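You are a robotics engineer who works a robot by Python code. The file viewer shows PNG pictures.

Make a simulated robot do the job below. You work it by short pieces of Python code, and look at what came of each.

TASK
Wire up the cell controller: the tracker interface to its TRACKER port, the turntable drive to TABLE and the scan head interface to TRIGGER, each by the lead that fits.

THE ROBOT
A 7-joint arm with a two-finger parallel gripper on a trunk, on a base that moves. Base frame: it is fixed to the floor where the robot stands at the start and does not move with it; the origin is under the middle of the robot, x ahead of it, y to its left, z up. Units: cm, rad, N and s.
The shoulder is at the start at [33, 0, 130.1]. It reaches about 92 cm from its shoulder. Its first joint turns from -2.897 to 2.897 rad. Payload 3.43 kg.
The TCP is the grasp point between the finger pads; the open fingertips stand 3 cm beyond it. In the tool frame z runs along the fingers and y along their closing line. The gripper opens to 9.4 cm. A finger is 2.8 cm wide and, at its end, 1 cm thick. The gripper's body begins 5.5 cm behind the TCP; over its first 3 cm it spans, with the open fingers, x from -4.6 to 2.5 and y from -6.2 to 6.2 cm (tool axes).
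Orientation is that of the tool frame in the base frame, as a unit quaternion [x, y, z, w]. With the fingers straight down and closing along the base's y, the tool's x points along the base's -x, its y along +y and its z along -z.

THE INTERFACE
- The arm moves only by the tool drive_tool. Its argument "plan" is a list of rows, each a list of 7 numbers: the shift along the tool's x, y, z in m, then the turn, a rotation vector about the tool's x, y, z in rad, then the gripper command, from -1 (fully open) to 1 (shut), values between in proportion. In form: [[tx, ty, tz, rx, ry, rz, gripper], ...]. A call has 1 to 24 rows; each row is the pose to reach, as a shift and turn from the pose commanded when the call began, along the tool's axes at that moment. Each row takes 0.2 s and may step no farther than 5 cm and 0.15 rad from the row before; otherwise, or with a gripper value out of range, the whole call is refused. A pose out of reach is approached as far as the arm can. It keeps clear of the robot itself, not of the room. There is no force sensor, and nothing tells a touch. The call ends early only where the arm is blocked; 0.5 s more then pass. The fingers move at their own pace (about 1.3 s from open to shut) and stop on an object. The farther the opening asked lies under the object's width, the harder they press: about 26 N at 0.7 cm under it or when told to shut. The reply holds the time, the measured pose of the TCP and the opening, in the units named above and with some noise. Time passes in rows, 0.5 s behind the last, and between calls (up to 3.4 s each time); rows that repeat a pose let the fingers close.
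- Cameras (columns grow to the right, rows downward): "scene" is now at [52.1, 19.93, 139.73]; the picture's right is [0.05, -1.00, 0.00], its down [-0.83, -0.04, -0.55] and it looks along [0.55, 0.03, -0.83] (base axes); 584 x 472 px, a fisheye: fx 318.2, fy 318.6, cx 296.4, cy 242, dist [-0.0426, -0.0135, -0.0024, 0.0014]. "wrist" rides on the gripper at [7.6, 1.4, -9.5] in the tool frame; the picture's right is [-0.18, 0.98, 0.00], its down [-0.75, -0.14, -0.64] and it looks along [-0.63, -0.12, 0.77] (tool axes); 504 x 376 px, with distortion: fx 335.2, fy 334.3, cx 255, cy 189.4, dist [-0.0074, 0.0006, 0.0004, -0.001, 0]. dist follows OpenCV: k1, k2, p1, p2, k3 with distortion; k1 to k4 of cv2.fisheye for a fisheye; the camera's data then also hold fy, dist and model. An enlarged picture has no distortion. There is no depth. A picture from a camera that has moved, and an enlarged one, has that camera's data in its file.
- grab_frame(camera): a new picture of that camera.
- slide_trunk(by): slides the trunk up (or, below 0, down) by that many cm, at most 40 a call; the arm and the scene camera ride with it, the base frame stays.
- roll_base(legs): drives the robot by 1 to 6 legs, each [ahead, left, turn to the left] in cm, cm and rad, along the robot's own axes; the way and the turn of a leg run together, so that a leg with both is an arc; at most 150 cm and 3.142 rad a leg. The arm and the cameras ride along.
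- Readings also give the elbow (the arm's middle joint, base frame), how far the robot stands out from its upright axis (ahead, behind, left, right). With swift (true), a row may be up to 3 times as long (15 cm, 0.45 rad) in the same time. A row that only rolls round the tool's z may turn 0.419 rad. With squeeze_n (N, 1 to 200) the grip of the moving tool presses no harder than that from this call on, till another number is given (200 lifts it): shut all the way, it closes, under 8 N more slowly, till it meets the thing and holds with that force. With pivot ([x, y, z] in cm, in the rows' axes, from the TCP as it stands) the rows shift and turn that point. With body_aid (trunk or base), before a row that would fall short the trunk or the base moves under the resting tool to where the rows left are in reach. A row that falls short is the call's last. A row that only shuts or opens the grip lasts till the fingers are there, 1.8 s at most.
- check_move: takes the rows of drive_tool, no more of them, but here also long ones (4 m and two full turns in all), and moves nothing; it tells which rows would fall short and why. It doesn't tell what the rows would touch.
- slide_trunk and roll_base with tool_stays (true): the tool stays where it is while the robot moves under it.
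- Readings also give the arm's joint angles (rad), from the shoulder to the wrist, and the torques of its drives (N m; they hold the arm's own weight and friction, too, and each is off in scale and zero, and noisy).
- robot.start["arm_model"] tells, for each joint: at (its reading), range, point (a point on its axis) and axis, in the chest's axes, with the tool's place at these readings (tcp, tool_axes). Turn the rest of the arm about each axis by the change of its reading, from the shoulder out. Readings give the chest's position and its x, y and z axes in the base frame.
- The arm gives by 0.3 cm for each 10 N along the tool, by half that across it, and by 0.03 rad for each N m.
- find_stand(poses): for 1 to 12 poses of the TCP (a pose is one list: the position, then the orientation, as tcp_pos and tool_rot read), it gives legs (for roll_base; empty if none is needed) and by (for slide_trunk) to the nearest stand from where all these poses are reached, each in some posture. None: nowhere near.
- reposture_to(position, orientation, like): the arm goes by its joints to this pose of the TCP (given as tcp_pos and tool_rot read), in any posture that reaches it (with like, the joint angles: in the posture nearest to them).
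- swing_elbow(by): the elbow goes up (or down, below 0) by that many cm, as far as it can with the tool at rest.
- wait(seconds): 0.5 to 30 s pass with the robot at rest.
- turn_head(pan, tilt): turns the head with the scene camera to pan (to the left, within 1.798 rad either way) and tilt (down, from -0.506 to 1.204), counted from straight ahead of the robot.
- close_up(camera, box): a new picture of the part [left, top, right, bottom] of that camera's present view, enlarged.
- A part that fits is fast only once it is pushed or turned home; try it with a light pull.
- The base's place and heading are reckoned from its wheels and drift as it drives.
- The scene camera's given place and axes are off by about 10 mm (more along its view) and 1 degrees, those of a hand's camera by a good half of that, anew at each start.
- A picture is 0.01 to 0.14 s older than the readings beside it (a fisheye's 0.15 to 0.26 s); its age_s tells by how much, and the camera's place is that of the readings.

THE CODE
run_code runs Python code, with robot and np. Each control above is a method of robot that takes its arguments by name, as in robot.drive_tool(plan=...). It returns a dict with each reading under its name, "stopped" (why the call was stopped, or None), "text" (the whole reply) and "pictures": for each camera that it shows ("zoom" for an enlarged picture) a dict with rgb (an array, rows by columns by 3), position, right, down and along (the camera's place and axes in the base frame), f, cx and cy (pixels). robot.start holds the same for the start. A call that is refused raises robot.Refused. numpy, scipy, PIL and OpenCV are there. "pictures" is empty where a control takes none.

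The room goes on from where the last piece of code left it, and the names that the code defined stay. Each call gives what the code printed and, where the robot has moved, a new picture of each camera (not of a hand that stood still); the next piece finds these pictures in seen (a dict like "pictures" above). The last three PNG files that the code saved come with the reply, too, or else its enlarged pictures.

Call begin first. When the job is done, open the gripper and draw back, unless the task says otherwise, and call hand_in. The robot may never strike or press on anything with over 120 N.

Request:
begin()

```text
The code runs in /workdir/runs/start0.
t: 0.0
tcp_pos: [16.74, 36.29, 112.2]
tool_rot: [0.0, 1.0, 0.0, -0.001]
width: 9.38
joint angles: [-1.03, 1.407, -1.367, 1.96, -1.648, 1.82, -0.176]
joint torques: [0.04, 16.7, 8.92, 0.52, 0.88, 0.0, 0.02]
elbow: [48.69, 33.42, 124.76]
trunk travel left (down, up): [-49.6, 11.4]
robot x, y, heading: [0.22, -0.0, -0.001]
stands out: [55.9, 45.0, 47.0, 29.0]
chest position: [33.02, 0.03, 130.07]
chest axes: [[1.0, 0.0, -0.0001], [0.0, 1.0, -0.0002], [0.0001, 0.0002, 1.0]]
head pan, tilt: [0.052, 0.984]
at 0 s; pictures: scene, wrist
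```

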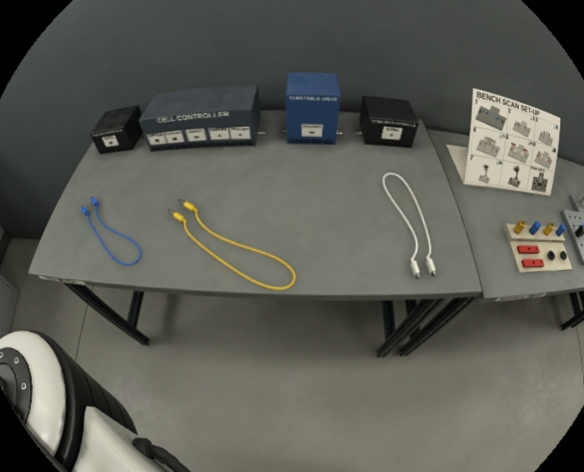

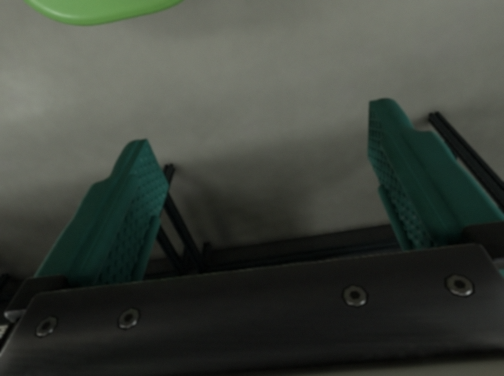

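```python
print(robot.start.keys())
print(robot.start['arm_model'])
for k,v in robot.start['pictures'].items():
    print(k,{a:b for a,b in v.items() if a!='rgb'})
from PIL import Image
def zoom(cam,box,name):
    r=robot.close_up(camera=cam,box=box)
    p=r['pictures']['zoom']
    Image.fromarray(p['rgb']).save(name)
    return p
z1=zoom('scene',[80,75,200,165],'a.png')
z2=zoom('scene',[170,75,290,165],'b.png')
z3=zoom('scene',[275,65,425,165],'c.png')
print({a:b for a,b in z1.items() if a!='rgb'},z1['rgb'].shape)
```

```text
dict_keys(['stopped', 'text', 't', 'tcp_pos', 'tool_rot', 'width', 'joint angles', 'joint torques', 'elbow', 'trunk travel left (down, up)', 'robot x, y, heading', 'stands out', 'chest position', 'chest axes', 'head pan, tilt', 'pictures', 'arm_model'])
{'at': [-1.03044, 1.40674, -1.36624, 1.9607, -1.64829, 1.82073, -0.17715], 'range': [[-2.86234, 2.86234], [-1.15192, 2.16421], [-2.56563, 2.56563], [0.03491, 2.56563], [-2.86234, 2.86234], [-2.00713, 2.00713], [-3.00197, 3.00197]], 'point': [[-0.01, -0.02, 10.02], [-0.01, -0.02, 0.02], [5.64, 9.4, -1.79], [15.73, 33.37, -5.28], [6.28, 38.86, -2.96], [-16.2, 36.31, 2.58], [-16.2, 36.31, -4.42]], 'axis': [[0.0001, 0.0002, -1.0], [0.8576, -0.5144, 0.0], [0.5075, 0.8461, -0.1632], [0.2563, 0.0326, 0.966], [-0.9538, 0.1706, 0.2473], [-0.1761, -0.9844, -0.0002], [0.0001, 0.0002, -1.0]], 'slides': [False, False, False, False, False, False, False], 'tcp': [-16.2, 36.32, -17.92], 'tool_axes': [[-1.0, -0.0001, -0.0001], [-0.0001, 1.0, 0.0002], [0.0001, 0.0002, -1.0]]}
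scene {'position': array([ 52.1 ,  19.93, 139.73]), 'right': array([ 5.150e-02, -9.987e-01,  1.000e-04]), 'down': array([-0.8319, -0.043 , -0.5533]), 'along': array([ 0.5525,  0.0284, -0.833 ]), 'f': 318.2, 'cx': 296.4, 'cy': 242.0, 'fy': 318.6, 'dist': array([-0.0426, -0.0135, -0.0024,  0.0014]), 'model': 'fisheye', 'age_s': 0.213}
wrist {'position': array([  9.31,  37.84, 121.63]), 'right': array([0.1839, 0.9829, 0.0021]), 'down': array([ 0.7527, -0.1422,  0.6429]), 'along': array([ 0.6322, -0.1166, -0.766 ]), 'f': 335.2, 'cx': 255.0, 'cy': 189.4, 'fy': 334.3, 'dist': array([-0.0074,  0.0006,  0.0004, -0.001 ,  0.    ]), 'model': 'radial', 'age_s': 0.046}
{'position': array([ 52.1 ,  19.93, 139.73]), 'right': array([ 5.150e-02, -9.987e-01,  1.000e-04]), 'down': array([-0.8319, -0.043 , -0.5533]), 'along': array([ 0.5525,  0.0284, -0.833 ]), 'f': 869.1, 'cx': 863.4, 'cy': 736.0, 'age_s': 0.213} (584, 584, 3)
at 0 s; pictures: a.png, b.png, c.png
```

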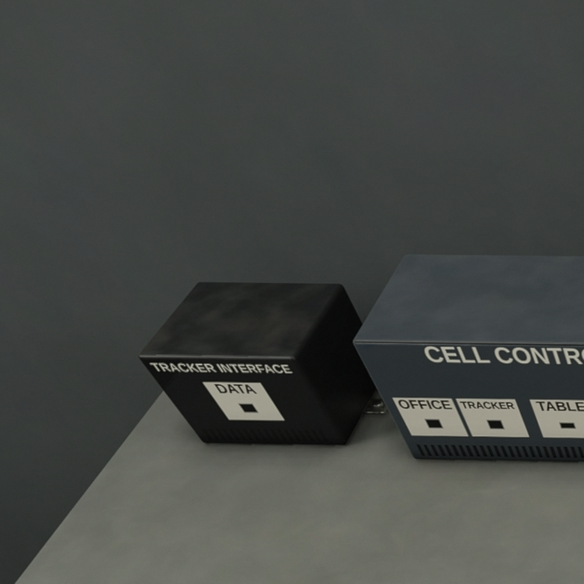

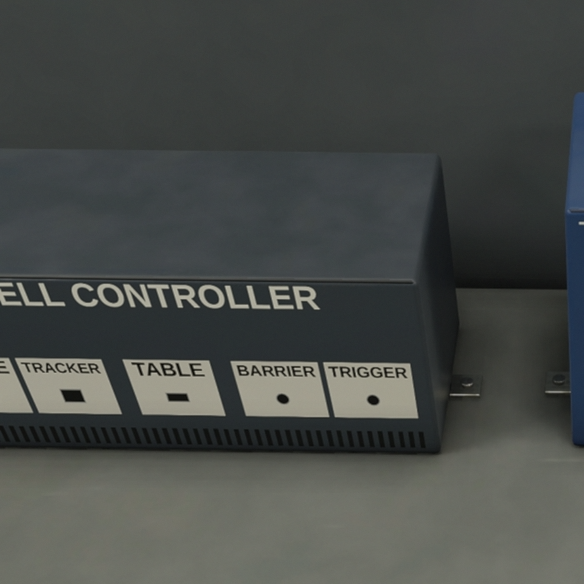

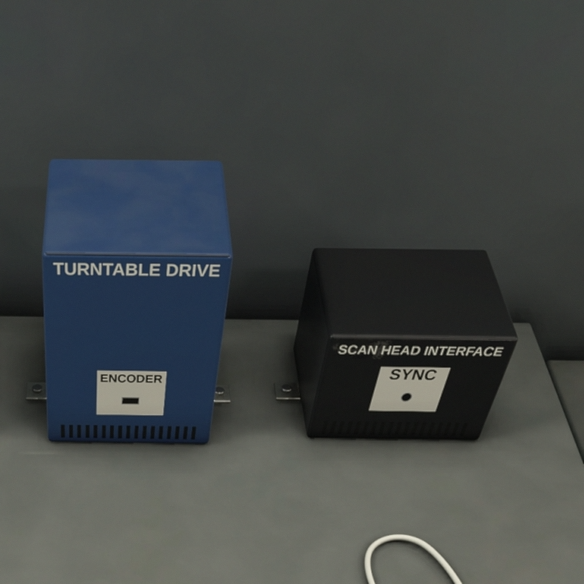

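```python
z1=zoom('scene',[70,185,120,235],'a.png')
z2=zoom('scene',[160,185,210,235],'b.png')
z3=zoom('scene',[400,245,450,295],'c.png')
```

```text
at 0 s; pictures: a.png, b.png, c.png
```

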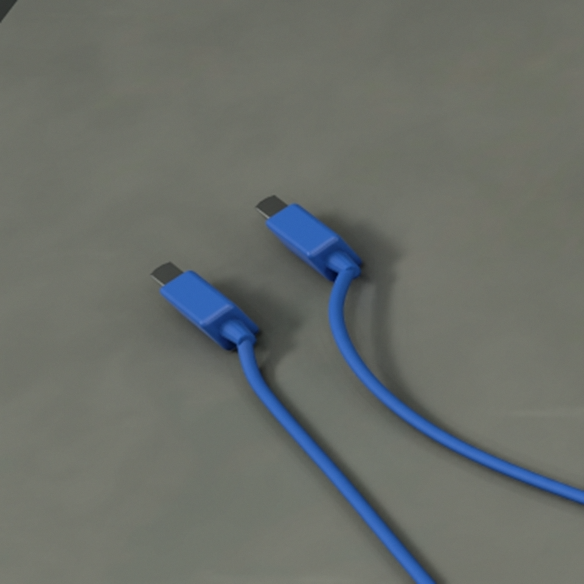

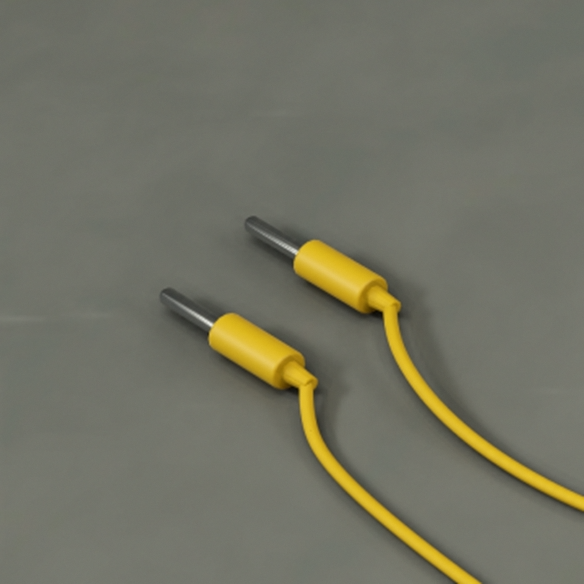

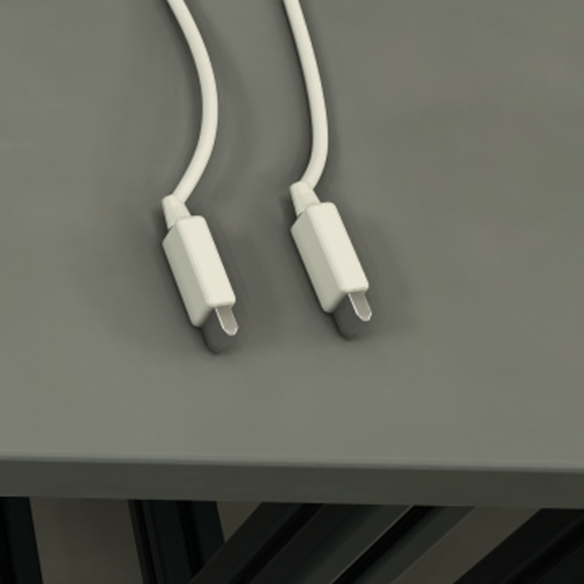

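```python
import cv2, numpy as np
from scipy.spatial.transform import Rotation as Rot
np.set_printoptions(precision=3,suppress=True,linewidth=160)
def camR(p): return np.array([p['right'],p['down'],p['along']]).T
def ray(p,u,v):
    fx=p['f'];fy=p.get('fy',fx)
    K=np.array([[fx,0,p['cx']],[0,fy,p['cy']],[0,0,1.]])
    pt=np.array([[[u,v]]],float)
    m=p.get('model')
    if m=='fisheye': n=cv2.fisheye.undistortPoints(pt,K,np.array(p['dist'],float))[0,0]
    elif m=='radial': n=cv2.undistortPoints(pt,K,np.array(p['dist'],float))[0,0]
    else: n=np.array([(u-p['cx'])/fx,(v-p['cy'])/fy])
    d=camR(p)@np.array([n[0],n[1],1.])
    return np.array(p['position'],float),d/np.linalg.norm(d)
def proj(p,X):
    X=np.atleast_2d(np.array(X,float))
    c=(X-p['position'])@camR(p)
    fx=p['f'];fy=p.get('fy',fx)
    K=np.array([[fx,0,p['cx']],[0,fy,p['cy']],[0,0,1.]])
    m=p.get('model')
    if m=='fisheye': r=cv2.fisheye.projectPoints(c[None],np.zeros(3),np.zeros(3),K,np.array(p['dist'],float))[0][0]
    elif m=='radial': r=cv2.projectPoints(c,np.zeros(3),np.zeros(3),K,np.array(p['dist'],float))[0][:,0]
    else: r=np.c_[c[:,0]/c[:,2]*fx+p['cx'],c[:,1]/c[:,2]*fy+p['cy']]
    return r if len(r)>1 else r[0]
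def onz(p,u,v,z):
    o,d=ray(p,u,v); return o+d*(z-o[2])/d[2]
def onx(p,u,v,x):
    o,d=ray(p,u,v); return o+d*(x-o[0])/d[0]
def tri(obs):
    A=np.zeros((3,3));b=np.zeros(3);rs=[]
    for p,u,v in obs:
        o,d=ray(p,u,v);M=np.eye(3)-np.outer(d,d);A+=M;b+=M@o;rs.append((o,M))
    X=np.linalg.solve(A,b)
    return X,[round(float(np.linalg.norm(M@(X-o))),3) for o,M in rs]
def save(p,name,s=1):
    im=Image.fromarray(p['rgb'] if isinstance(p,dict) else p)
    if s!=1: im=im.resize((int(im.width*s),int(im.height*s)),Image.LANCZOS)
    im.save(name)
S0=robot.start['pictures']['scene']
r=robot.turn_head(pan=1.2,tilt=0.8); p=robot.grab_frame(camera='scene')['pictures']['scene']; save(p,'a.png'); print(p['position'])
r=robot.turn_head(pan=-1.2,tilt=0.8); p=robot.grab_frame(camera='scene')['pictures']['scene']; save(p,'b.png'); print(p['position'])
r=robot.turn_head(pan=0.05,tilt=0.984); print(r['text'])
```

```text
[ 47.52  28.02 141.31]
[ 47.51  11.02 141.32]
t: 6.2
tcp_pos: [16.74, 36.29, 112.2]
tool_rot: [0.0, 1.0, 0.0, -0.001]
width: 9.38
joint angles: [-1.03, 1.407, -1.367, 1.96, -1.648, 1.82, -0.176]
joint torques: [0.02, 16.48, 8.71, 0.6, 0.86, -0.01, 0.04]
elbow: [48.69, 33.42, 124.76]
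trunk travel left (down, up): [-49.6, 11.4]
robot x, y, heading: [0.22, -0.0, -0.001]
stands out: [55.9, 45.0, 47.0, 29.0]
chest position: [33.02, 0.03, 130.07]
chest axes: [[1.0, 0.0, -0.0001], [0.0, 1.0, -0.0002], [0.0001, 0.0002, 1.0]]
head pan, tilt: [0.052, 0.986]
at 6 s; pictures: scene, wrist, a.png, b.png
```

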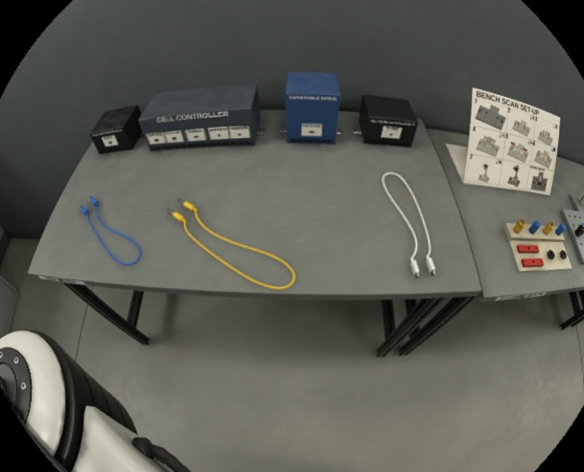

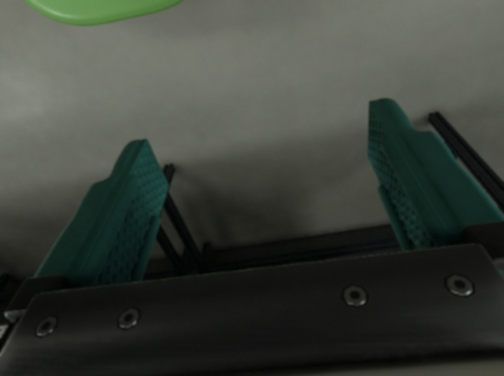

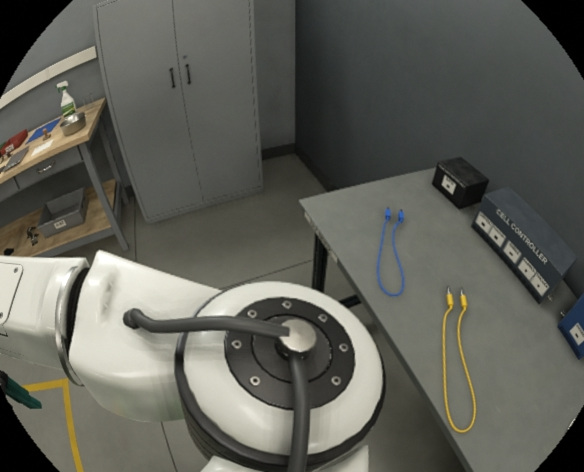

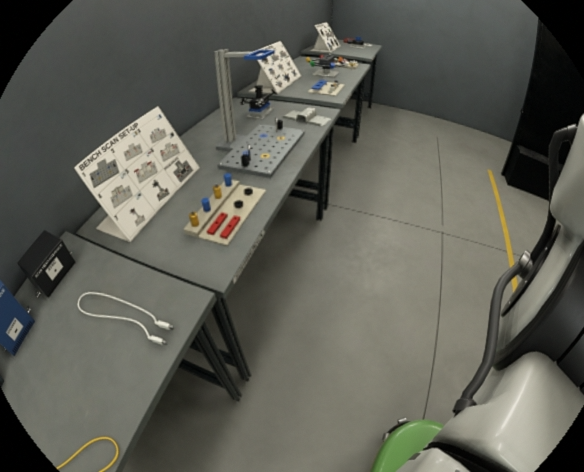

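```python
SA=robot.grab_frame(camera='scene')['pictures']['scene']
zA={}
def zz(box,cam='scene'): return robot.close_up(camera=cam,box=box)['pictures']['zoom']
zA['ctl']=zz([140,80,270,170]); zA['trk']=zz([85,100,145,160]); zA['drv']=zz([280,90,350,160]); zA['scn']=zz([355,90,425,160])
r=robot.slide_trunk(by=-25); print(r['text'])
SB=robot.grab_frame(camera='scene')['pictures']['scene']
save(SA,'a.png',2);save(SB,'b.png',2)
```

```text
t: 10.1
tcp_pos: [16.86, 36.34, 87.16]
tool_rot: [0.0, 1.0, 0.0, -0.001]
width: 9.38
joint angles: [-1.031, 1.408, -1.365, 1.96, -1.646, 1.822, -0.176]
joint torques: [-0.4, 16.35, 8.53, 0.71, 0.87, -0.1, 0.02]
elbow: [48.78, 33.63, 99.75]
trunk travel left (down, up): [-24.6, 36.4]
robot x, y, heading: [0.22, -0.0, -0.001]
stands out: [55.9, 45.0, 47.0, 29.0]
chest position: [32.95, 0.02, 105.09]
chest axes: [[1.0, 0.0, -0.0001], [0.0, 1.0, -0.0002], [0.0001, 0.0002, 1.0]]
head pan, tilt: [0.052, 0.986]
at 10 s; pictures: scene, wrist, a.png, b.png
```

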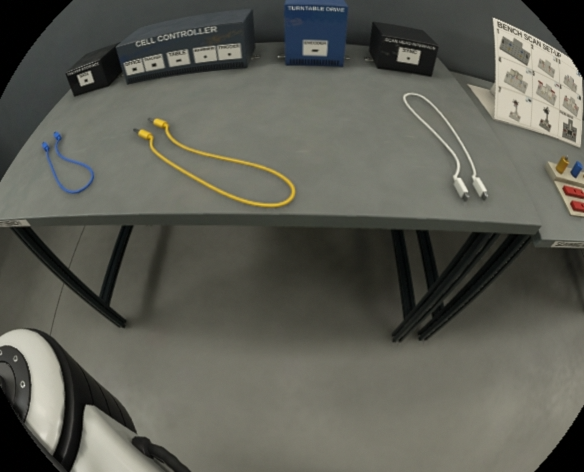

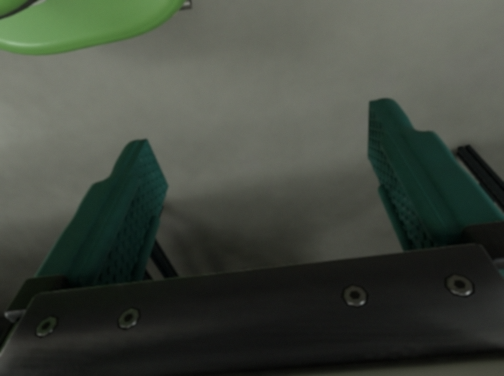

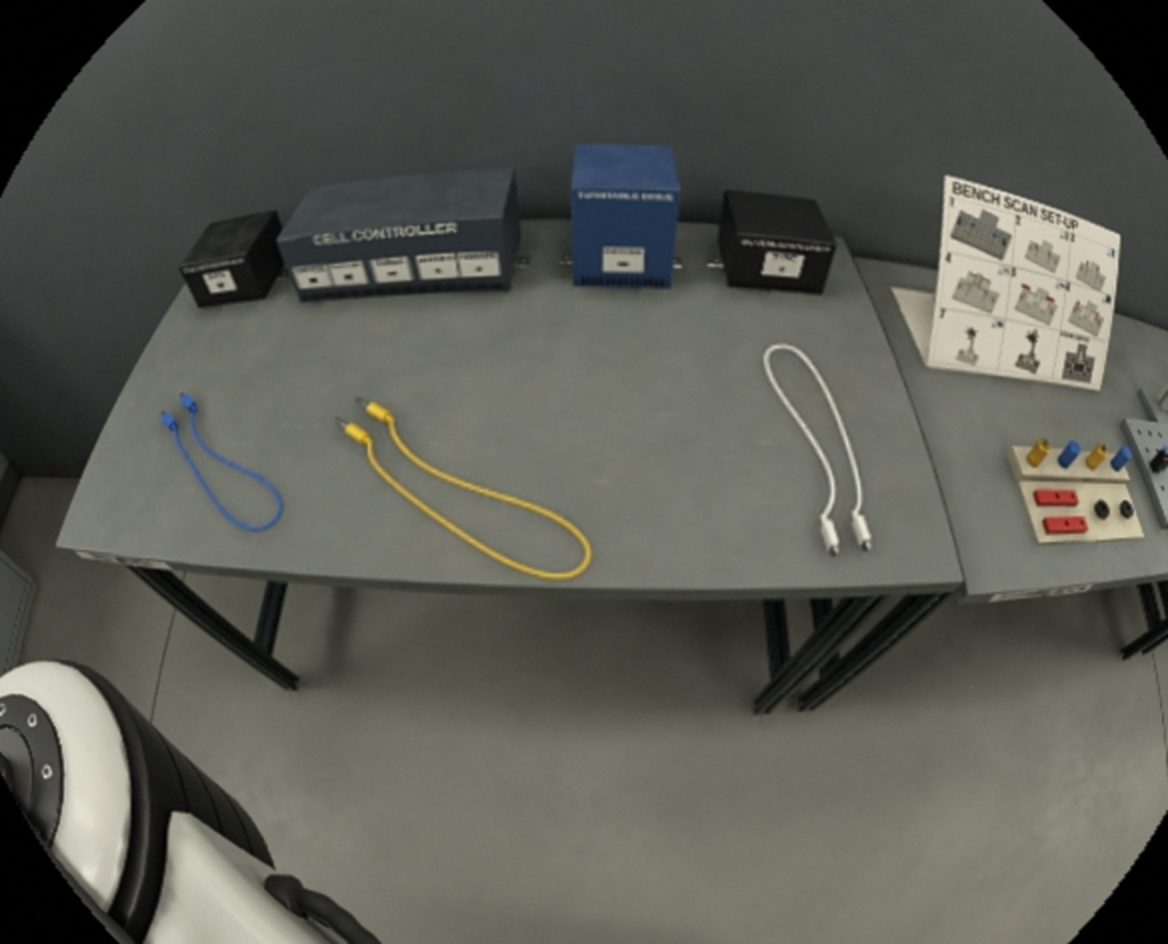

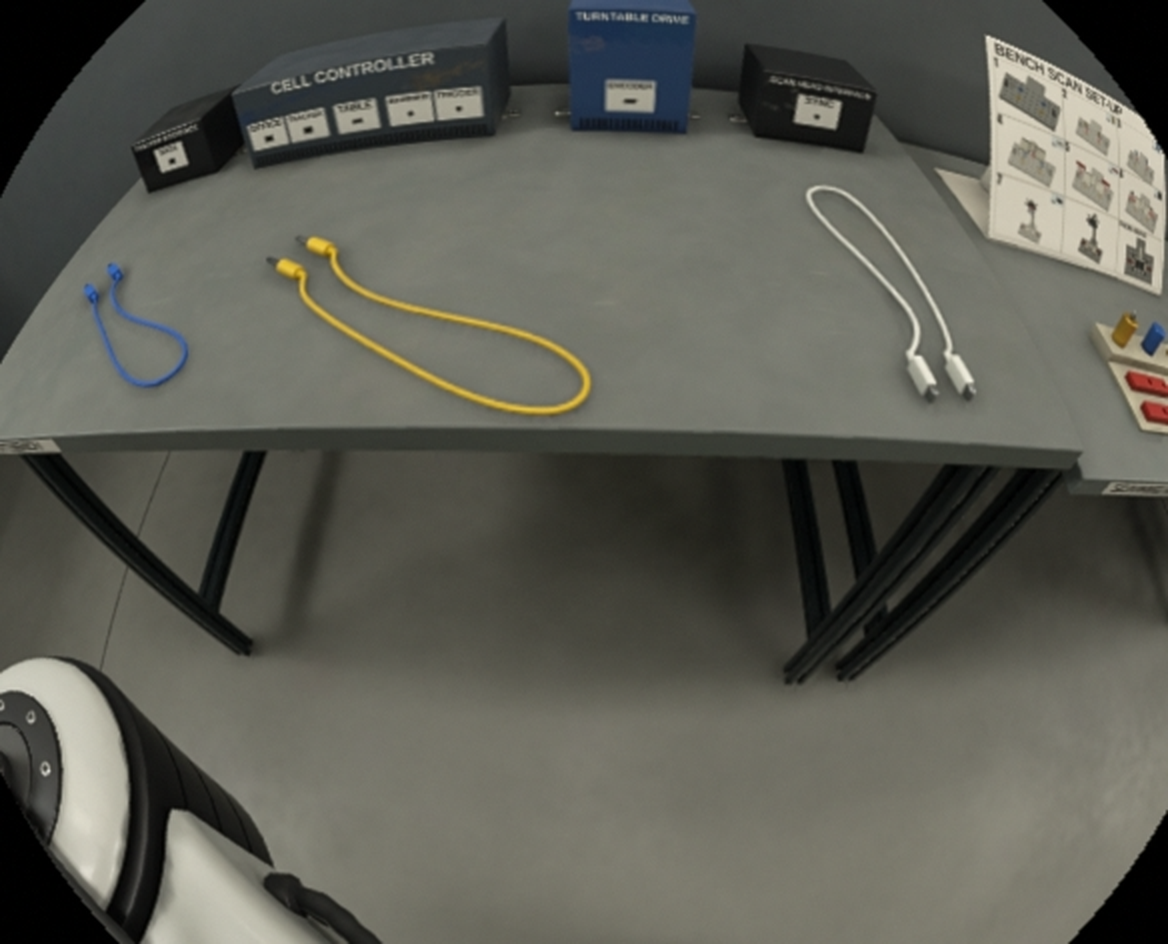

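```python
pts={'trk':((220,282),(172,160)),'office':((313,278),(268,138)),'TRACKER':((348,276),(308,129)),'TABLE':((392,272),(357,120)),'BARRIER':((438,270),(410,113)),'TRIGGER':((479,268),(459,108)),
'enc':((623,264),(629,100)),'sync':((781,269),(816,116)),'y1':((378,411),(320,245)),'y2':((357,433),(290,268)),'b1':((188,402),(114,271)),'b2':((169,421),(91,293)),
'w1':((829,533),(921,374)),'w2':((861,529),(959,372)),'tblR':((962,582),(1078,452)),'legL':((294,688),(248,654)),'legR':((762,712),(792,682)),
'ctlBR':((510,289),(494,134)),'ctlBL':((301,299),(254,167)),'drvBL':((574,285),(572,130)),'drvBR':((671,286),(687,131)),'scnBL':((727,287),(755,137)),'scnBR':((823,292),(863,150)),'trkBL':((197,305),(148,191))}
for k,(a,b) in pts.items():
    X,e=tri([(SA,a[0]/2-.25,a[1]/2-.25),(SB,b[0]/2-.25,b[1]/2-.25)])
    print(k,X,e)
```

```text
trk [124.399  85.411  86.183] [0.081, 0.081]
office [122.283  65.768  86.418] [0.013, 0.013]
TRACKER [121.755  59.309  86.721] [0.105, 0.105]
TABLE [122.073  52.369  86.704] [0.044, 0.044]
BARRIER [122.079  45.35   86.714] [0.045, 0.045]
TRIGGER [122.457  39.398  86.62 ] [0.098, 0.098]
enc [123.331  19.516  86.993] [0.003, 0.003]
sync [125.047  -3.159  86.946] [0.077, 0.077]
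y1 [98.943 48.577 83.073] [0.078, 0.078]
y2 [95.4   50.387 83.186] [0.066, 0.066]
b1 [100.639  80.433  83.194] [0.084, 0.084]
b2 [97.435 82.848 82.89 ] [0.087, 0.087]
w1 [84.627 -3.8   82.988] [0.067, 0.067]
w2 [85.054 -7.58  83.337] [0.026, 0.026]
tblR [ 79.752 -21.152  81.05 ] [0.168, 0.168]
legL [82.114 95.405 -2.26 ] [0.094, 0.094]
legR [ 85.426 -17.461  -2.963] [0.123, 0.123]
ctlBR [122.565  35.434  82.626] [0.018, 0.018]
ctlBL [122.446  69.442  82.262] [0.036, 0.036]
drvBL [124.13   26.309  82.278] [0.1, 0.1]
drvBR [124.143  12.498  82.837] [0.038, 0.038]
scnBL [125.218   4.065  82.525] [0.165, 0.165]
scnBR [125.954 -10.754  82.906] [0.007, 0.007]
trkBL [123.938  92.425  82.2  ] [0.147, 0.147]
at 10 s; pictures: none, as the robot has not moved
```

```python
r=robot.slide_trunk(by=25); print(r['text'])
AM=robot.start['arm_model']
q0=np.array(AM['at']);AP=np.array(AM['point']);AX=np.array(AM['axis']);AX/=np.linalg.norm(AX,axis=1)[:,None];RNG=np.array(AM['range'])
def fk(q,chest=None):
    R=np.eye(3);t=np.zeros(3);P=[]
    for i in range(7):
        P.append(R@AP[i]+t)
        Ri=Rot.from_rotvec(AX[i]*(q[i]-q0[i])).as_matrix()
        t=R@(AP[i]-Ri@AP[i])+t;R=R@Ri
    p=R@np.array(AM['tcp'])+t;Rt=R@np.array(AM['tool_axes']).T
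    P=np.array(P)
    if chest is not None:
        c,A=chest;p=A@p+c;Rt=A@Rt;P=P@A.T+c
    return p,Rt,P
def chest_of(r): return np.array(r['chest position']),np.array(r['chest axes']).T
print(fk(r['joint angles'],chest_of(r)))
print(fk(np.zeros(7)))
def Rtool(yaw,tilt,flip=False,roll=0):
    # fingers point toward heading yaw, tilted from straight down by tilt
    R0=np.array([[-1,0,0],[0,1,0],[0,0,-1.]]).T
    if flip: R0=R0@Rot.from_rotvec([0,0,np.pi]).as_matrix()
    return Rot.from_euler('z',yaw).as_matrix()@Rot.from_euler('x',roll).as_matrix()@Rot.from_euler('y',-tilt).as_matrix()@R0
print(Rtool(0,0.5))
from scipy.optimize import least_squares
def ik(p,R,chest,qi,w=0.02):
    def f(q):
        pp,RR,_=fk(q,chest)
        return np.r_[(pp-p),30*Rot.from_matrix(RR@R.T).as_rotvec(),w*(q-qi)]
    s=least_squares(f,np.clip(qi,RNG[:,0]+.03,RNG[:,1]-.03),bounds=(RNG[:,0]+.02,RNG[:,1]-.02))
    return s.x,np.linalg.norm(s.fun[:6])
ch=(np.array([50,40,130.]),np.eye(3))
rng=np.random.default_rng(0)
for i in range(14):
    q,e=ik(np.array([118,40,88.]),Rtool(0,0.5),ch,rng.uniform(RNG[:,0],RNG[:,1]))
    if e<.1: print(q,fk(q,ch)[2][3])
```

```text
t: 13.9
tcp_pos: [16.7, 36.48, 112.1]
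tool_rot: [0.0, 1.0, 0.0, -0.001]
width: 9.38
joint angles: [-1.031, 1.408, -1.361, 1.96, -1.646, 1.824, -0.178]
joint torques: [-0.22, 16.91, 8.95, 0.29, 0.94, 0.1, 0.04]
elbow: [48.72, 33.7, 124.6]
trunk travel left (down, up): [-49.6, 11.4]
robot x, y, heading: [0.22, -0.0, -0.001]
stands out: [55.9, 45.0, 47.1, 29.0]
chest position: [33.07, 0.05, 129.88]
chest axes: [[1.0, 0.0, -0.0001], [0.0, 1.0, -0.0001], [0.0001, 0.0001, 1.0]]
head pan, tilt: [0.052, 0.986]
(array([ 16.875,  36.402, 112.168]), array([[-1.   , -0.001, -0.001],
       [-0.001,  1.   ,  0.001],
       [ 0.001,  0.001, -1.   ]]), array([[ 33.061,   0.031, 139.9  ],
       [ 33.06 ,   0.03 , 129.9  ],
       [ 38.706,   9.455, 128.102],
       [ 48.789,  33.435, 124.66 ],
       [ 39.354,  38.926, 127.036],
       [ 16.896,  36.377, 132.668],
       [ 16.889,  36.382, 125.668]]))
(array([ -0.012,  -6.458, -90.484]), array([[-1., -0., -0.],
       [-0.,  1.,  0.],
       [ 0.,  0., -1.]]), array([[ -0.01 ,  -0.02 ,  10.02 ],
       [ -0.011,  -0.018,   0.02 ],
       [ -0.004,  -0.016, -11.113],
       [  3.75 ,  -0.007, -37.083],
       [ -0.002,  -0.003, -47.606],
       [ -0.01 ,  -6.467, -69.984],
       [ -0.01 ,  -6.467, -76.984]]))
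[[-0.878  0.     0.479]
 [ 0.     1.     0.   ]
 [-0.479  0.    -0.878]]
[ 0.465  1.536 -2.38   1.364  0.986 -0.555  1.448] [ 84.21   25.716 126.011]
[-0.345  1.593  2.546  0.954 -1.903 -0.395 -0.641] [ 85.672  50.578 127.765]
[-0.622  1.053  1.644  1.316  2.455  1.042  2.239] [ 78.262  55.646 111.42 ]
[-0.555  1.292  1.791  0.961 -1.161 -0.801 -0.617] [ 82.053  55.533 119.032]
[ 0.539  0.889 -0.997  1.043 -2.574  1.137 -2.84 ] [ 77.432  27.252 108.213]
[ 0.569  1.243 -1.695  0.968 -2.06   0.85  -2.553] [ 81.469  24.285 117.639]
[ 0.345  1.594 -2.546  0.955 -1.239  0.395 -2.5  ] [ 85.674  29.392 127.76 ]
[ 0.432  1.509 -2.283  0.943 -1.534  0.537 -2.454] [ 84.668  27.119 125.27 ]
[ 2.517 -1.132 -1.381  1.327  2.393  0.98   2.158] [ 79.154  56.457 113.619]
at 14 s; pictures: scene, wrist
```

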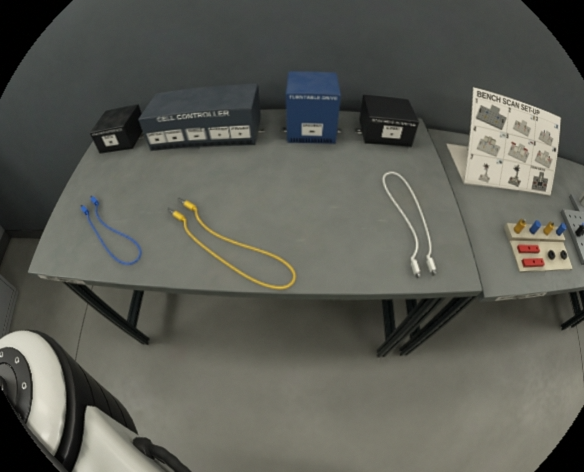

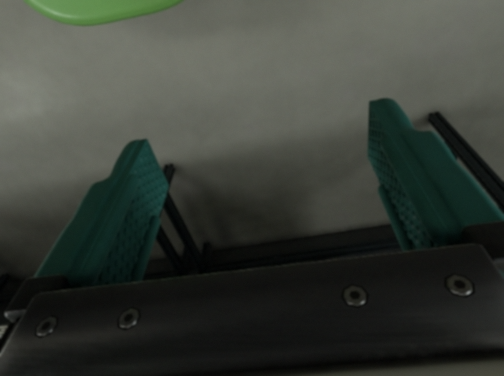

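```python
def quat(R): return Rot.from_matrix(R).as_quat().tolist()
ch=chest_of(r)
q,e=ik(np.array([80,15,108.]),Rtool(0,0.0),ch,np.array([0.6,1.3,-1.6,1.3,1.3,-1.2,0.4]),w=.05)
print(q,e,fk(q,ch)[2])
try:
    r=robot.reposture_to(position=[80,15,108],orientation=quat(Rtool(0,0)),like=q.tolist()); print(r['text'])
except robot.Refused as ex: print(ex)
```

```text
[ 0.565  1.541 -1.588  2.031  1.536 -1.568  1.466] 0.00018133665370194518 [[ 33.061   0.031 139.9  ]
 [ 33.059   0.033 129.9  ]
 [ 42.457  -5.925 129.573]
 [ 66.389 -16.654 128.725]
 [ 71.221  -6.582 128.566]
 [ 80.     14.993 128.5  ]
 [ 80.002  14.993 121.5  ]]
t: 20.4
tcp_pos: [80.05, 14.9, 108.01]
tool_rot: [-0.001, 1.0, 0.001, 0.0]
width: 9.38
joint angles: [0.565, 1.494, -1.573, 2.03, 1.499, -1.602, 1.461]
joint torques: [0.25, 18.01, 9.92, 0.07, -0.92, -0.03, -0.01]
elbow: [66.42, -16.63, 127.87]
trunk travel left (down, up): [-49.6, 11.4]
robot x, y, heading: [0.22, -0.0, -0.001]
stands out: [84.6, 45.0, 29.0, 29.0]
chest position: [32.96, -0.07, 130.59]
chest axes: [[1.0, 0.0, -0.0002], [0.0, 1.0, 0.0], [0.0002, 0.0, 1.0]]
head pan, tilt: [0.052, 0.986]
at 20 s; pictures: scene, wrist
```

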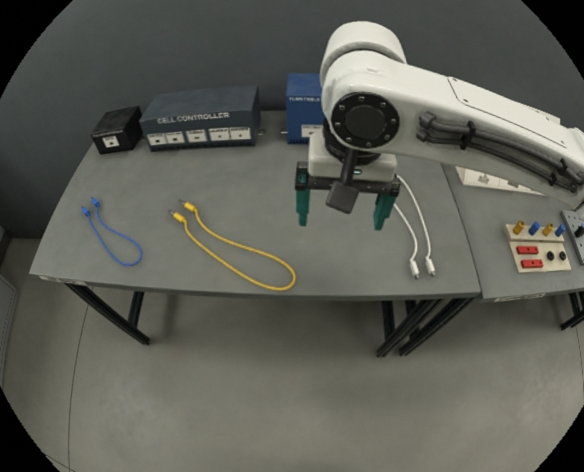

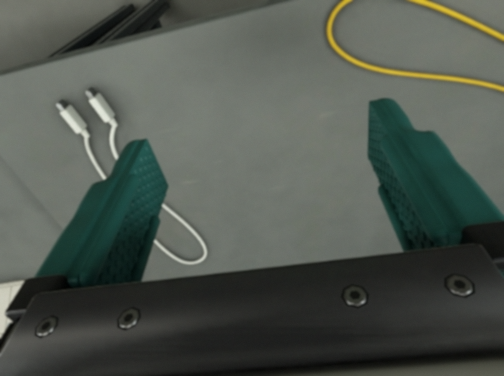

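```python
ST={}
def upd(r):
    ST['r']=r; ST['p']=np.array(r['tcp_pos'],float); ST['R']=Rot.from_quat(r['tool_rot']).as_matrix(); ST['q']=np.array(r['joint angles']); ST['w']=r['width']; ST['tq']=np.array(r['joint torques'])
    return r
def sync():
    ST['cp']=ST['p'].copy(); ST['cR']=ST['R'].copy()
upd(r); ST['cp']=np.array([80,15,108.]); ST['cR']=Rtool(0,0); ST['g']=-1
def gw(w): return float(np.clip(1-2*w/9.4,-1,1))
def brief(r=None):
    r=r or ST['r']
    print('t',r['t'],'p',r['tcp_pos'],'cmd',ST['cp'].round(2),'dR',(Rot.from_matrix(ST['R']@ST['cR'].T).as_rotvec()).round(3),'w',r['width'],'q',r['joint angles'],'stop',r['stopped'])
def rows_for(way,step=3.0,rstep=0.12):
    # way: list of (p,R,g); gives absolute poses
    out=[];p0,R0=ST['cp'],ST['cR']
    for p,R,g in way:
        p=np.array(p,float)
        rv=Rot.from_matrix(R0.T@R).as_rotvec()
        n=max(1,int(np.ceil(max(np.linalg.norm(p-p0)/step,np.linalg.norm(rv)/rstep)-1e-9)))
        for i in range(1,n+1):
            out.append((p0+(p-p0)*i/n,R0@Rot.from_rotvec(rv*i/n).as_matrix(),g))
        p0,R0=p,R
    return out
def rel(chunk):
    return [list((ST['cR'].T@(p-ST['cp']))/100)+list(Rot.from_matrix(ST['cR'].T@R).as_rotvec())+[float(g)] for p,R,g in chunk]
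def run(poses,verbose=True,**kw):
    for i in range(0,len(poses),24):
        chunk=poses[i:i+24]
        r=upd(robot.drive_tool(plan=[[float(x) for x in row] for row in rel(chunk)],**kw))
        ST['g']=chunk[-1][2]
        if r['stopped']:
            print('STOPPED',r['text']); sync(); return r
        ST['cp'],ST['cR']=chunk[-1][0].copy(),chunk[-1][1].copy()
    if verbose: brief(r)
    return r
def move(p=None,R=None,g=None,step=3.0,rstep=0.12,hold=0,verbose=True,**kw):
    p=ST['cp'] if p is None else p; R=ST['cR'] if R is None else R; g=ST['g'] if g is None else g
    poses=rows_for([(p,R,g)],step,rstep); poses+= [poses[-1]]*hold
    return run(poses,verbose,**kw)
def chk(p,R):
    print(robot.check_move(plan=[[float(x) for x in row] for row in rel([(np.array(p,float),R,ST['g'])])])['text'])
def grab(cam='wrist'):
    r=robot.grab_frame(camera=cam); p=r['pictures'][cam]; return p
print(robot.grab_frame(camera='wrist').keys())
save(zz([285,140,405,240]),'a.png')
save(zz([40,70,130,160],'wrist'),'b.png')
W=grab(); print({a:b for a,b in W.items() if a!='rgb'})
```

```text
dict_keys(['stopped', 'text', 'taken', 'pictures'])
{'position': array([ 72.33,  16.47, 117.45]), 'right': array([0.183, 0.983, 0.001]), 'down': array([ 0.752, -0.141,  0.644]), 'along': array([ 0.633, -0.117, -0.765]), 'f': 335.2, 'cx': 255.0, 'cy': 189.4, 'fy': 334.3, 'dist': array([-0.007,  0.001,  0.   , -0.001,  0.   ]), 'model': 'radial', 'age_s': 0.035}
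at 20 s; pictures: a.png, b.png
```

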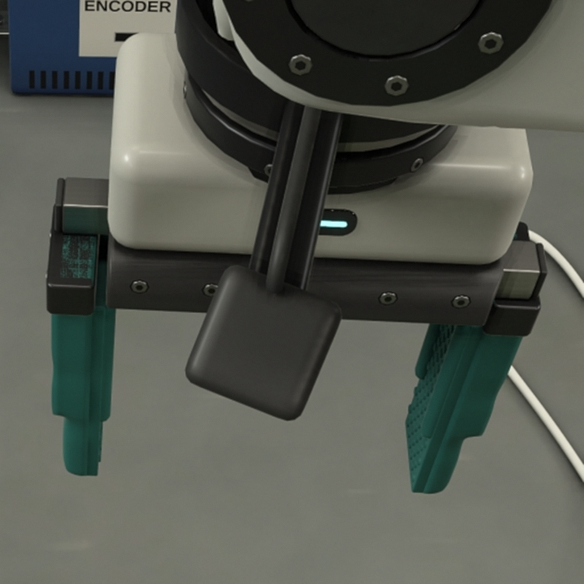

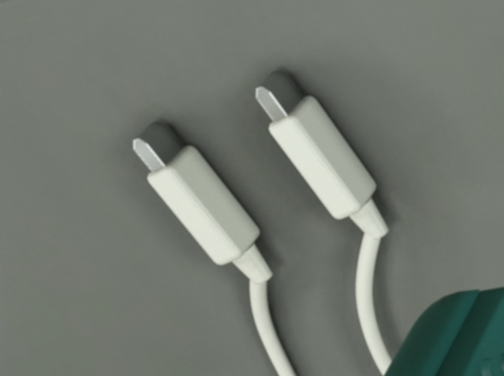

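```python
CAM_T=np.array([7.6,1.4,-9.5])
W=grab(); CAM_R=ST['R'].T@camR(W); print(CAM_R, ST['R'].T@(W['position']-ST['p']))
def look_pose(X,R,dist,uv=(255,110)):
    d=np.array([(uv[0]-255)/335.2,(uv[1]-189.4)/334.3,1]);d/=np.linalg.norm(d)
    return np.array(X)-R@(CAM_T+CAM_R@d*dist)
def shot(X,half=45,name=None,cam='wrist',rot=False):
    p=grab(cam); u,v=proj(p,X)
    Wd,Hd=(504,376) if cam=='wrist' else (584,472)
    hx=half; hy=half*376/504 if cam=='wrist' else half
    u=float(np.clip(u,hx,Wd-hx)); v=float(np.clip(v,hy,Hd-hy))
    z=zz([u-hx,v-hy,u+hx,v+hy],cam)
    z['tp']=ST['p'].copy(); z['tR']=ST['R'].copy(); z['q']=ST['q'].copy()
    if name: save(z,name,2 if cam=='wrist' else 1.5)
    return z
X=np.array([84.6,-5.7,83.3])
R=Rtool(0,0.35); p=look_pose(X,R,16,(255,120)); print(p)
move(p+[0,0,6],R); move(p,R)
zw1=shot(X,75,'a.png')
```

```text
[[-0.185 -0.752 -0.633]
 [ 0.983 -0.141 -0.12 ]
 [ 0.001 -0.644  0.765]] [ 7.717  1.604 -9.437]
[83.15  -5.68  87.642]
t 22.5 p [83.12, -5.69, 93.71] cmd [83.15 -5.68 93.64] dR [ 0.005  0.004 -0.005] w 9.38 q [1.089, 1.297, -1.97, 2.066, 0.808, -1.213, 1.173] stop None
t 23.4 p [83.02, -5.69, 87.66] cmd [83.15 -5.68 87.64] dR [ 0.003  0.004 -0.006] w 9.38 q [1.077, 1.208, -2.054, 1.955, 0.707, -1.138, 1.162] stop None
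at 23 s; pictures: scene, wrist, a.png
```

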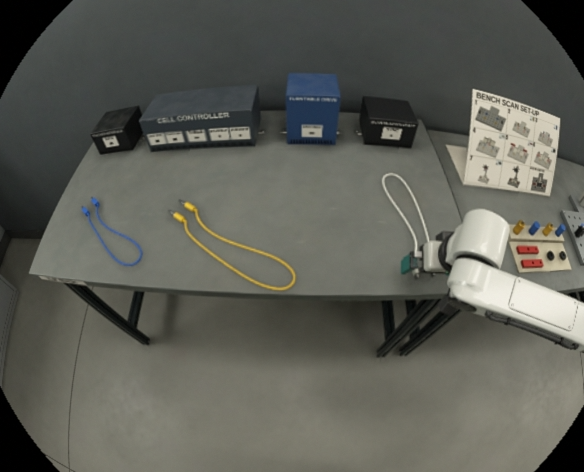

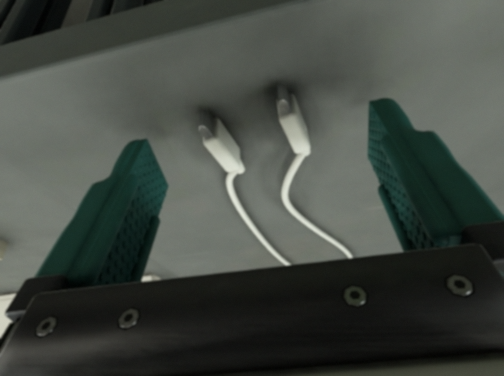

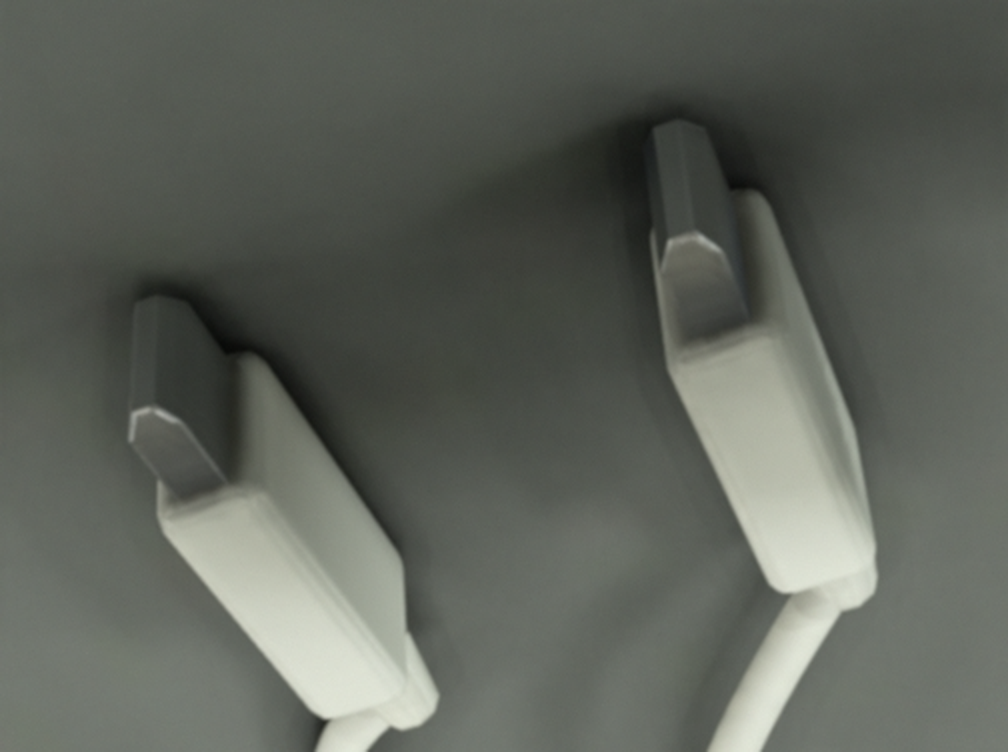

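```python
move(ST['cp']+[0,0,8])
move([82,18,108],Rtool(1.45,0.0))
zf=shot(ST['p']+[0,0,0],55,'a.png','scene')
```

```text
t 24.9 p [83.02, -5.59, 95.58] cmd [83.15 -5.68 95.64] dR [ 0.003  0.004 -0.006] w 9.38 q [1.089, 1.333, -1.944, 2.096, 0.848, -1.232, 1.182] stop None
t 28.0 p [82.02, 17.91, 108.06] cmd [ 82.  18. 108.] dR [0.002 0.004 0.003] w 9.38 q [0.461, 1.637, -1.702, 1.913, 1.592, -1.422, -0.007] stop None
at 28 s; pictures: scene, wrist, a.png
```

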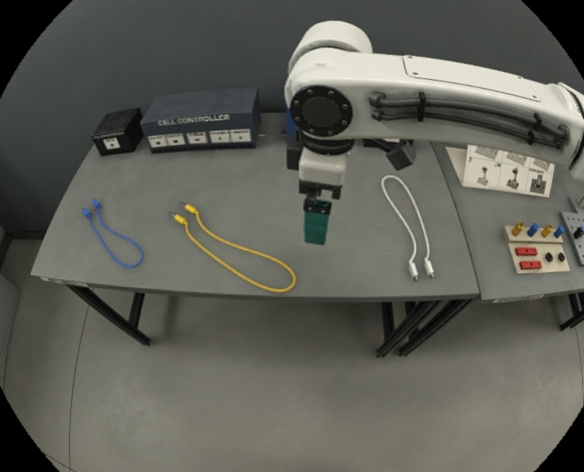

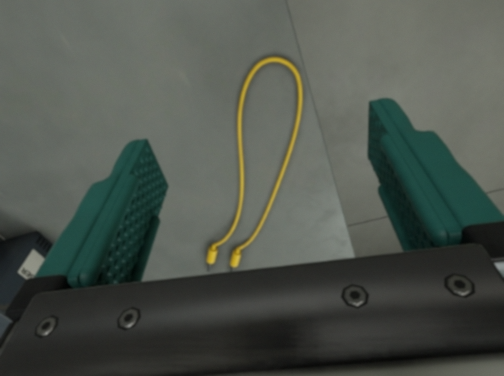

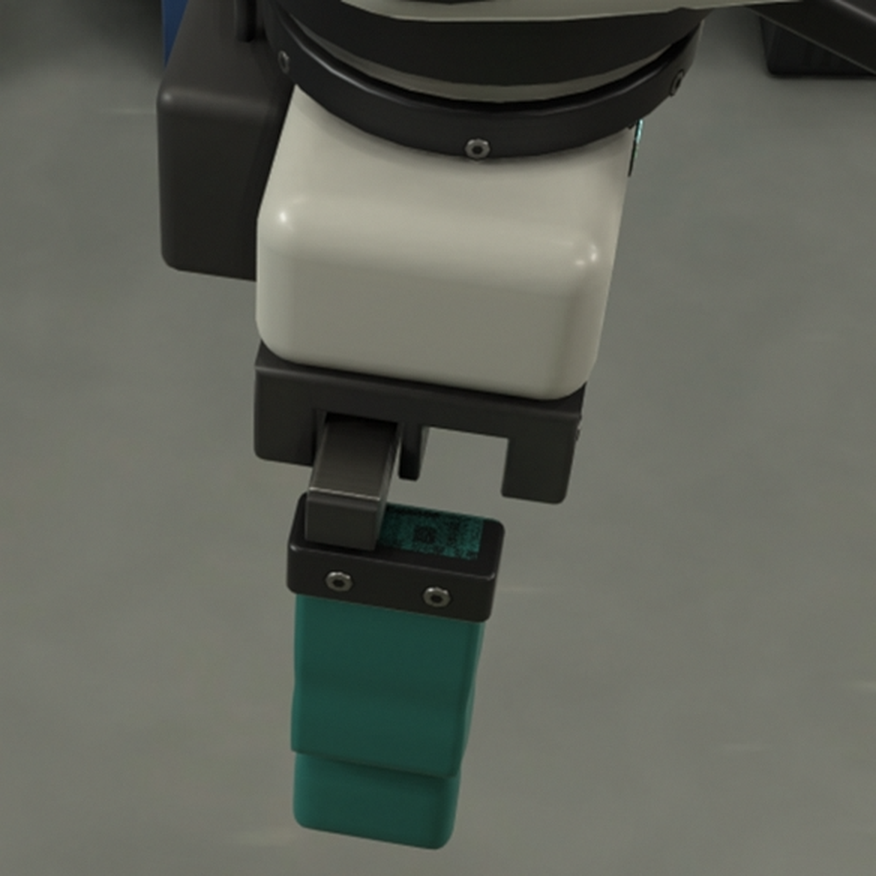

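```python
move([80,10,110],Rtool(0,0.0))
def base(legs,**kw):
    r=upd(robot.roll_base(legs=legs,**kw)); sync(); print(r['text']); return r
base([[0,62,0],[24,0,0]])
r=upd(robot.turn_head(pan=-0.1,tilt=1.05))
```

```text
t 31.1 p [79.95, 10.08, 110.07] cmd [ 80.  10. 110.] dR [-0.002 -0.002 -0.006] w 9.38 q [0.677, 1.691, -1.674, 2.08, 1.623, -1.422, 1.396] stop None
t: 37.1
tcp_pos: [103.99, 71.09, 110.01]
tool_rot: [0.008, 1.0, -0.001, 0.0]
width: 9.38
joint angles: [0.677, 1.689, -1.676, 2.077, 1.623, -1.422, 1.393]
joint torques: [0.14, 17.52, 9.35, -0.49, -1.01, 0.07, 0.04]
elbow: [87.64, 41.25, 135.32]
trunk travel left (down, up): [-50.7, 10.3]
robot x, y, heading: [23.42, 62.09, -0.015]
stands out: [84.6, 45.0, 32.1, 32.0]
chest position: [56.79, 61.74, 131.24]
chest axes: [[0.9999, -0.0134, -0.0002], [0.0134, 0.9999, 0.0], [0.0002, 0.0, 1.0]]
head pan, tilt: [0.052, 0.986]
at 38 s; pictures: scene, wrist
```

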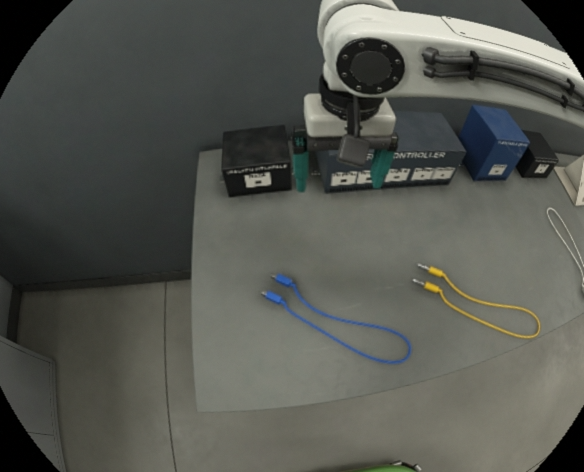

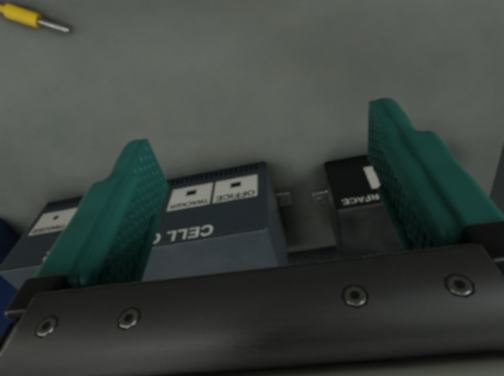

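```python
TZ=82.6
BOX={'ctl':([121.5,35,80],[138,70,96]),'trk':([123.5,77,80],[137,93,94]),'drv':([123,12,80],[138,27,105]),'scn':([124.5,-11.5,80],[138,4.5,94])}
def boxpts(lo,hi,n=4):
    g=np.meshgrid(*[np.linspace(a,b,n) for a,b in zip(lo,hi)]); return np.array([x.ravel() for x in g]).T
def hand_pts(w):
    h=w/2
    P={'fing':np.vstack([boxpts([-1.4,h,-5.5],[1.4,h+1.1,3]),boxpts([-1.4,-h-1.1,-5.5],[1.4,-h,3]),boxpts([-1.5,h,-5.5],[1.5,h+1.6,0.8]),boxpts([-1.5,-h-1.6,-5.5],[1.5,-h,.8])]),
       'body':np.vstack([boxpts([-2.5,-max(5.3,h+1.6),-11],[2.5,max(5.3,h+1.6),-5.5]),boxpts([-4.6,-3,-14],[0,3,-6.5]),boxpts([-4.3,-4.3,-16],[4.3,4.3,-11.5]),boxpts([-5,-6,-26],[5,6,-16])]),
       'cam':np.array([7.6,1.4,-9.5])+boxpts([-1.8,-1.8,-3],[1.8,1.8,0.3])@CAM_R.T}
    return P
def clear(p,R,w=None):
    w=ST['w'] if w is None else w; out={}
    for k,P in hand_pts(w).items():
        X=P@R.T+p
        dt=X[:,2].min()-TZ
        db=min(np.max(np.maximum(np.array(lo)-X,X-np.array(hi)),axis=1).min() for lo,hi in BOX.values())
        out[k]=(round(float(dt),2),round(float(db),2))
    return out
X0=np.array([122,62,87.5])
cal=[(0,0.3,0,20,(255,150)),(0.55,0.3,0,20,(255,140)),(-0.55,0.3,0,20,(255,170)),(-0.3,0.6,0.0,22,(255,200)),(0.3,0.6,0.3,22,(255,180)),(0,0.45,-0.35,21,(255,170)),(0,0.05,0,25,(255,170)),(0.0,0.3,0.35,26,(255,170)),(0,0.3,0,30,(255,190)),(0,0.45,0,19,(255,200))]
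poses=[]
for yaw,t,ro,d,uv in cal:
    R=Rtool(yaw,t,roll=ro); p=look_pose(X0,R,d,uv); poses.append((p,R))
    q,e=ik(p,R,chest_of(ST['r']),ST['q'])
    print(p,clear(p,R),q,round(e,2))
```

```text
[116.802  62.652  93.427] {'fing': (7.55, 2.47), 'body': (15.34, 3.94), 'cam': (15.89, 13.25)} [ 0.687  1.433 -1.991  1.683  1.07  -1.043  1.187] 0.0
[117.592  59.955  93.873] {'fing': (7.99, -1.01), 'body': (15.79, 2.88), 'cam': (16.34, 11.4)} [ 0.751  1.454 -1.964  1.622  1.291 -0.91   0.426] 0.0
[117.397  65.797  92.493] {'fing': (6.61, -0.63), 'body': (14.41, 1.99), 'cam': (14.96, 9.89)} [ 0.536  1.394 -1.966  1.578  1.058 -1.226  1.768] 0.0
[113.293  66.09   89.303] {'fing': (3.44, 3.77), 'body': (9.83, 7.2), 'cam': (8.26, 17.49)} [ 0.676  1.253 -2.115  1.789  0.461 -1.235  1.838] 0.0
[113.162  59.469  90.765] {'fing': (3.33, 4.13), 'body': (9.29, 6.67), 'cam': (9.61, 18.38)} [ 1.059  1.218 -1.991  1.808  0.927 -0.628  0.787] 0.0
[114.533  64.435  91.422] {'fing': (3.73, 4.4), 'body': (10.3, 5.65), 'cam': (11.08, 16.66)} [ 0.542  1.448 -2.186  1.751  0.752 -1.267  1.474] 0.0
[114.372  63.388  97.652] {'fing': (11.99, 5.58), 'body': (20.42, 7.19), 'cam': (22.7, 13.37)} [ 0.645  1.508 -1.874  1.654  1.434 -1.248  1.033] 0.0
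[111.299  60.481  96.036] {'fing': (8.37, 7.98), 'body': (15.52, 7.73), 'cam': (18.14, 18.75)} [ 1.     1.353 -1.885  1.911  1.181 -0.905  1.053] 0.0
[107.116  64.204  96.931] {'fing': (11.05, 12.16), 'body': (18.85, 11.91), 'cam': (19.39, 22.93)} [ 0.843  1.462 -1.995  2.089  0.942 -1.2    1.41 ] 0.0
[115.594  62.962  89.553] {'fing': (3.64, 3.34), 'body': (10.82, 4.59), 'cam': (10.3, 15.6)} [ 0.75   1.308 -2.059  1.723  0.724 -0.993  1.339] 0.0
at 38 s; pictures: none, as the robot has not moved
```

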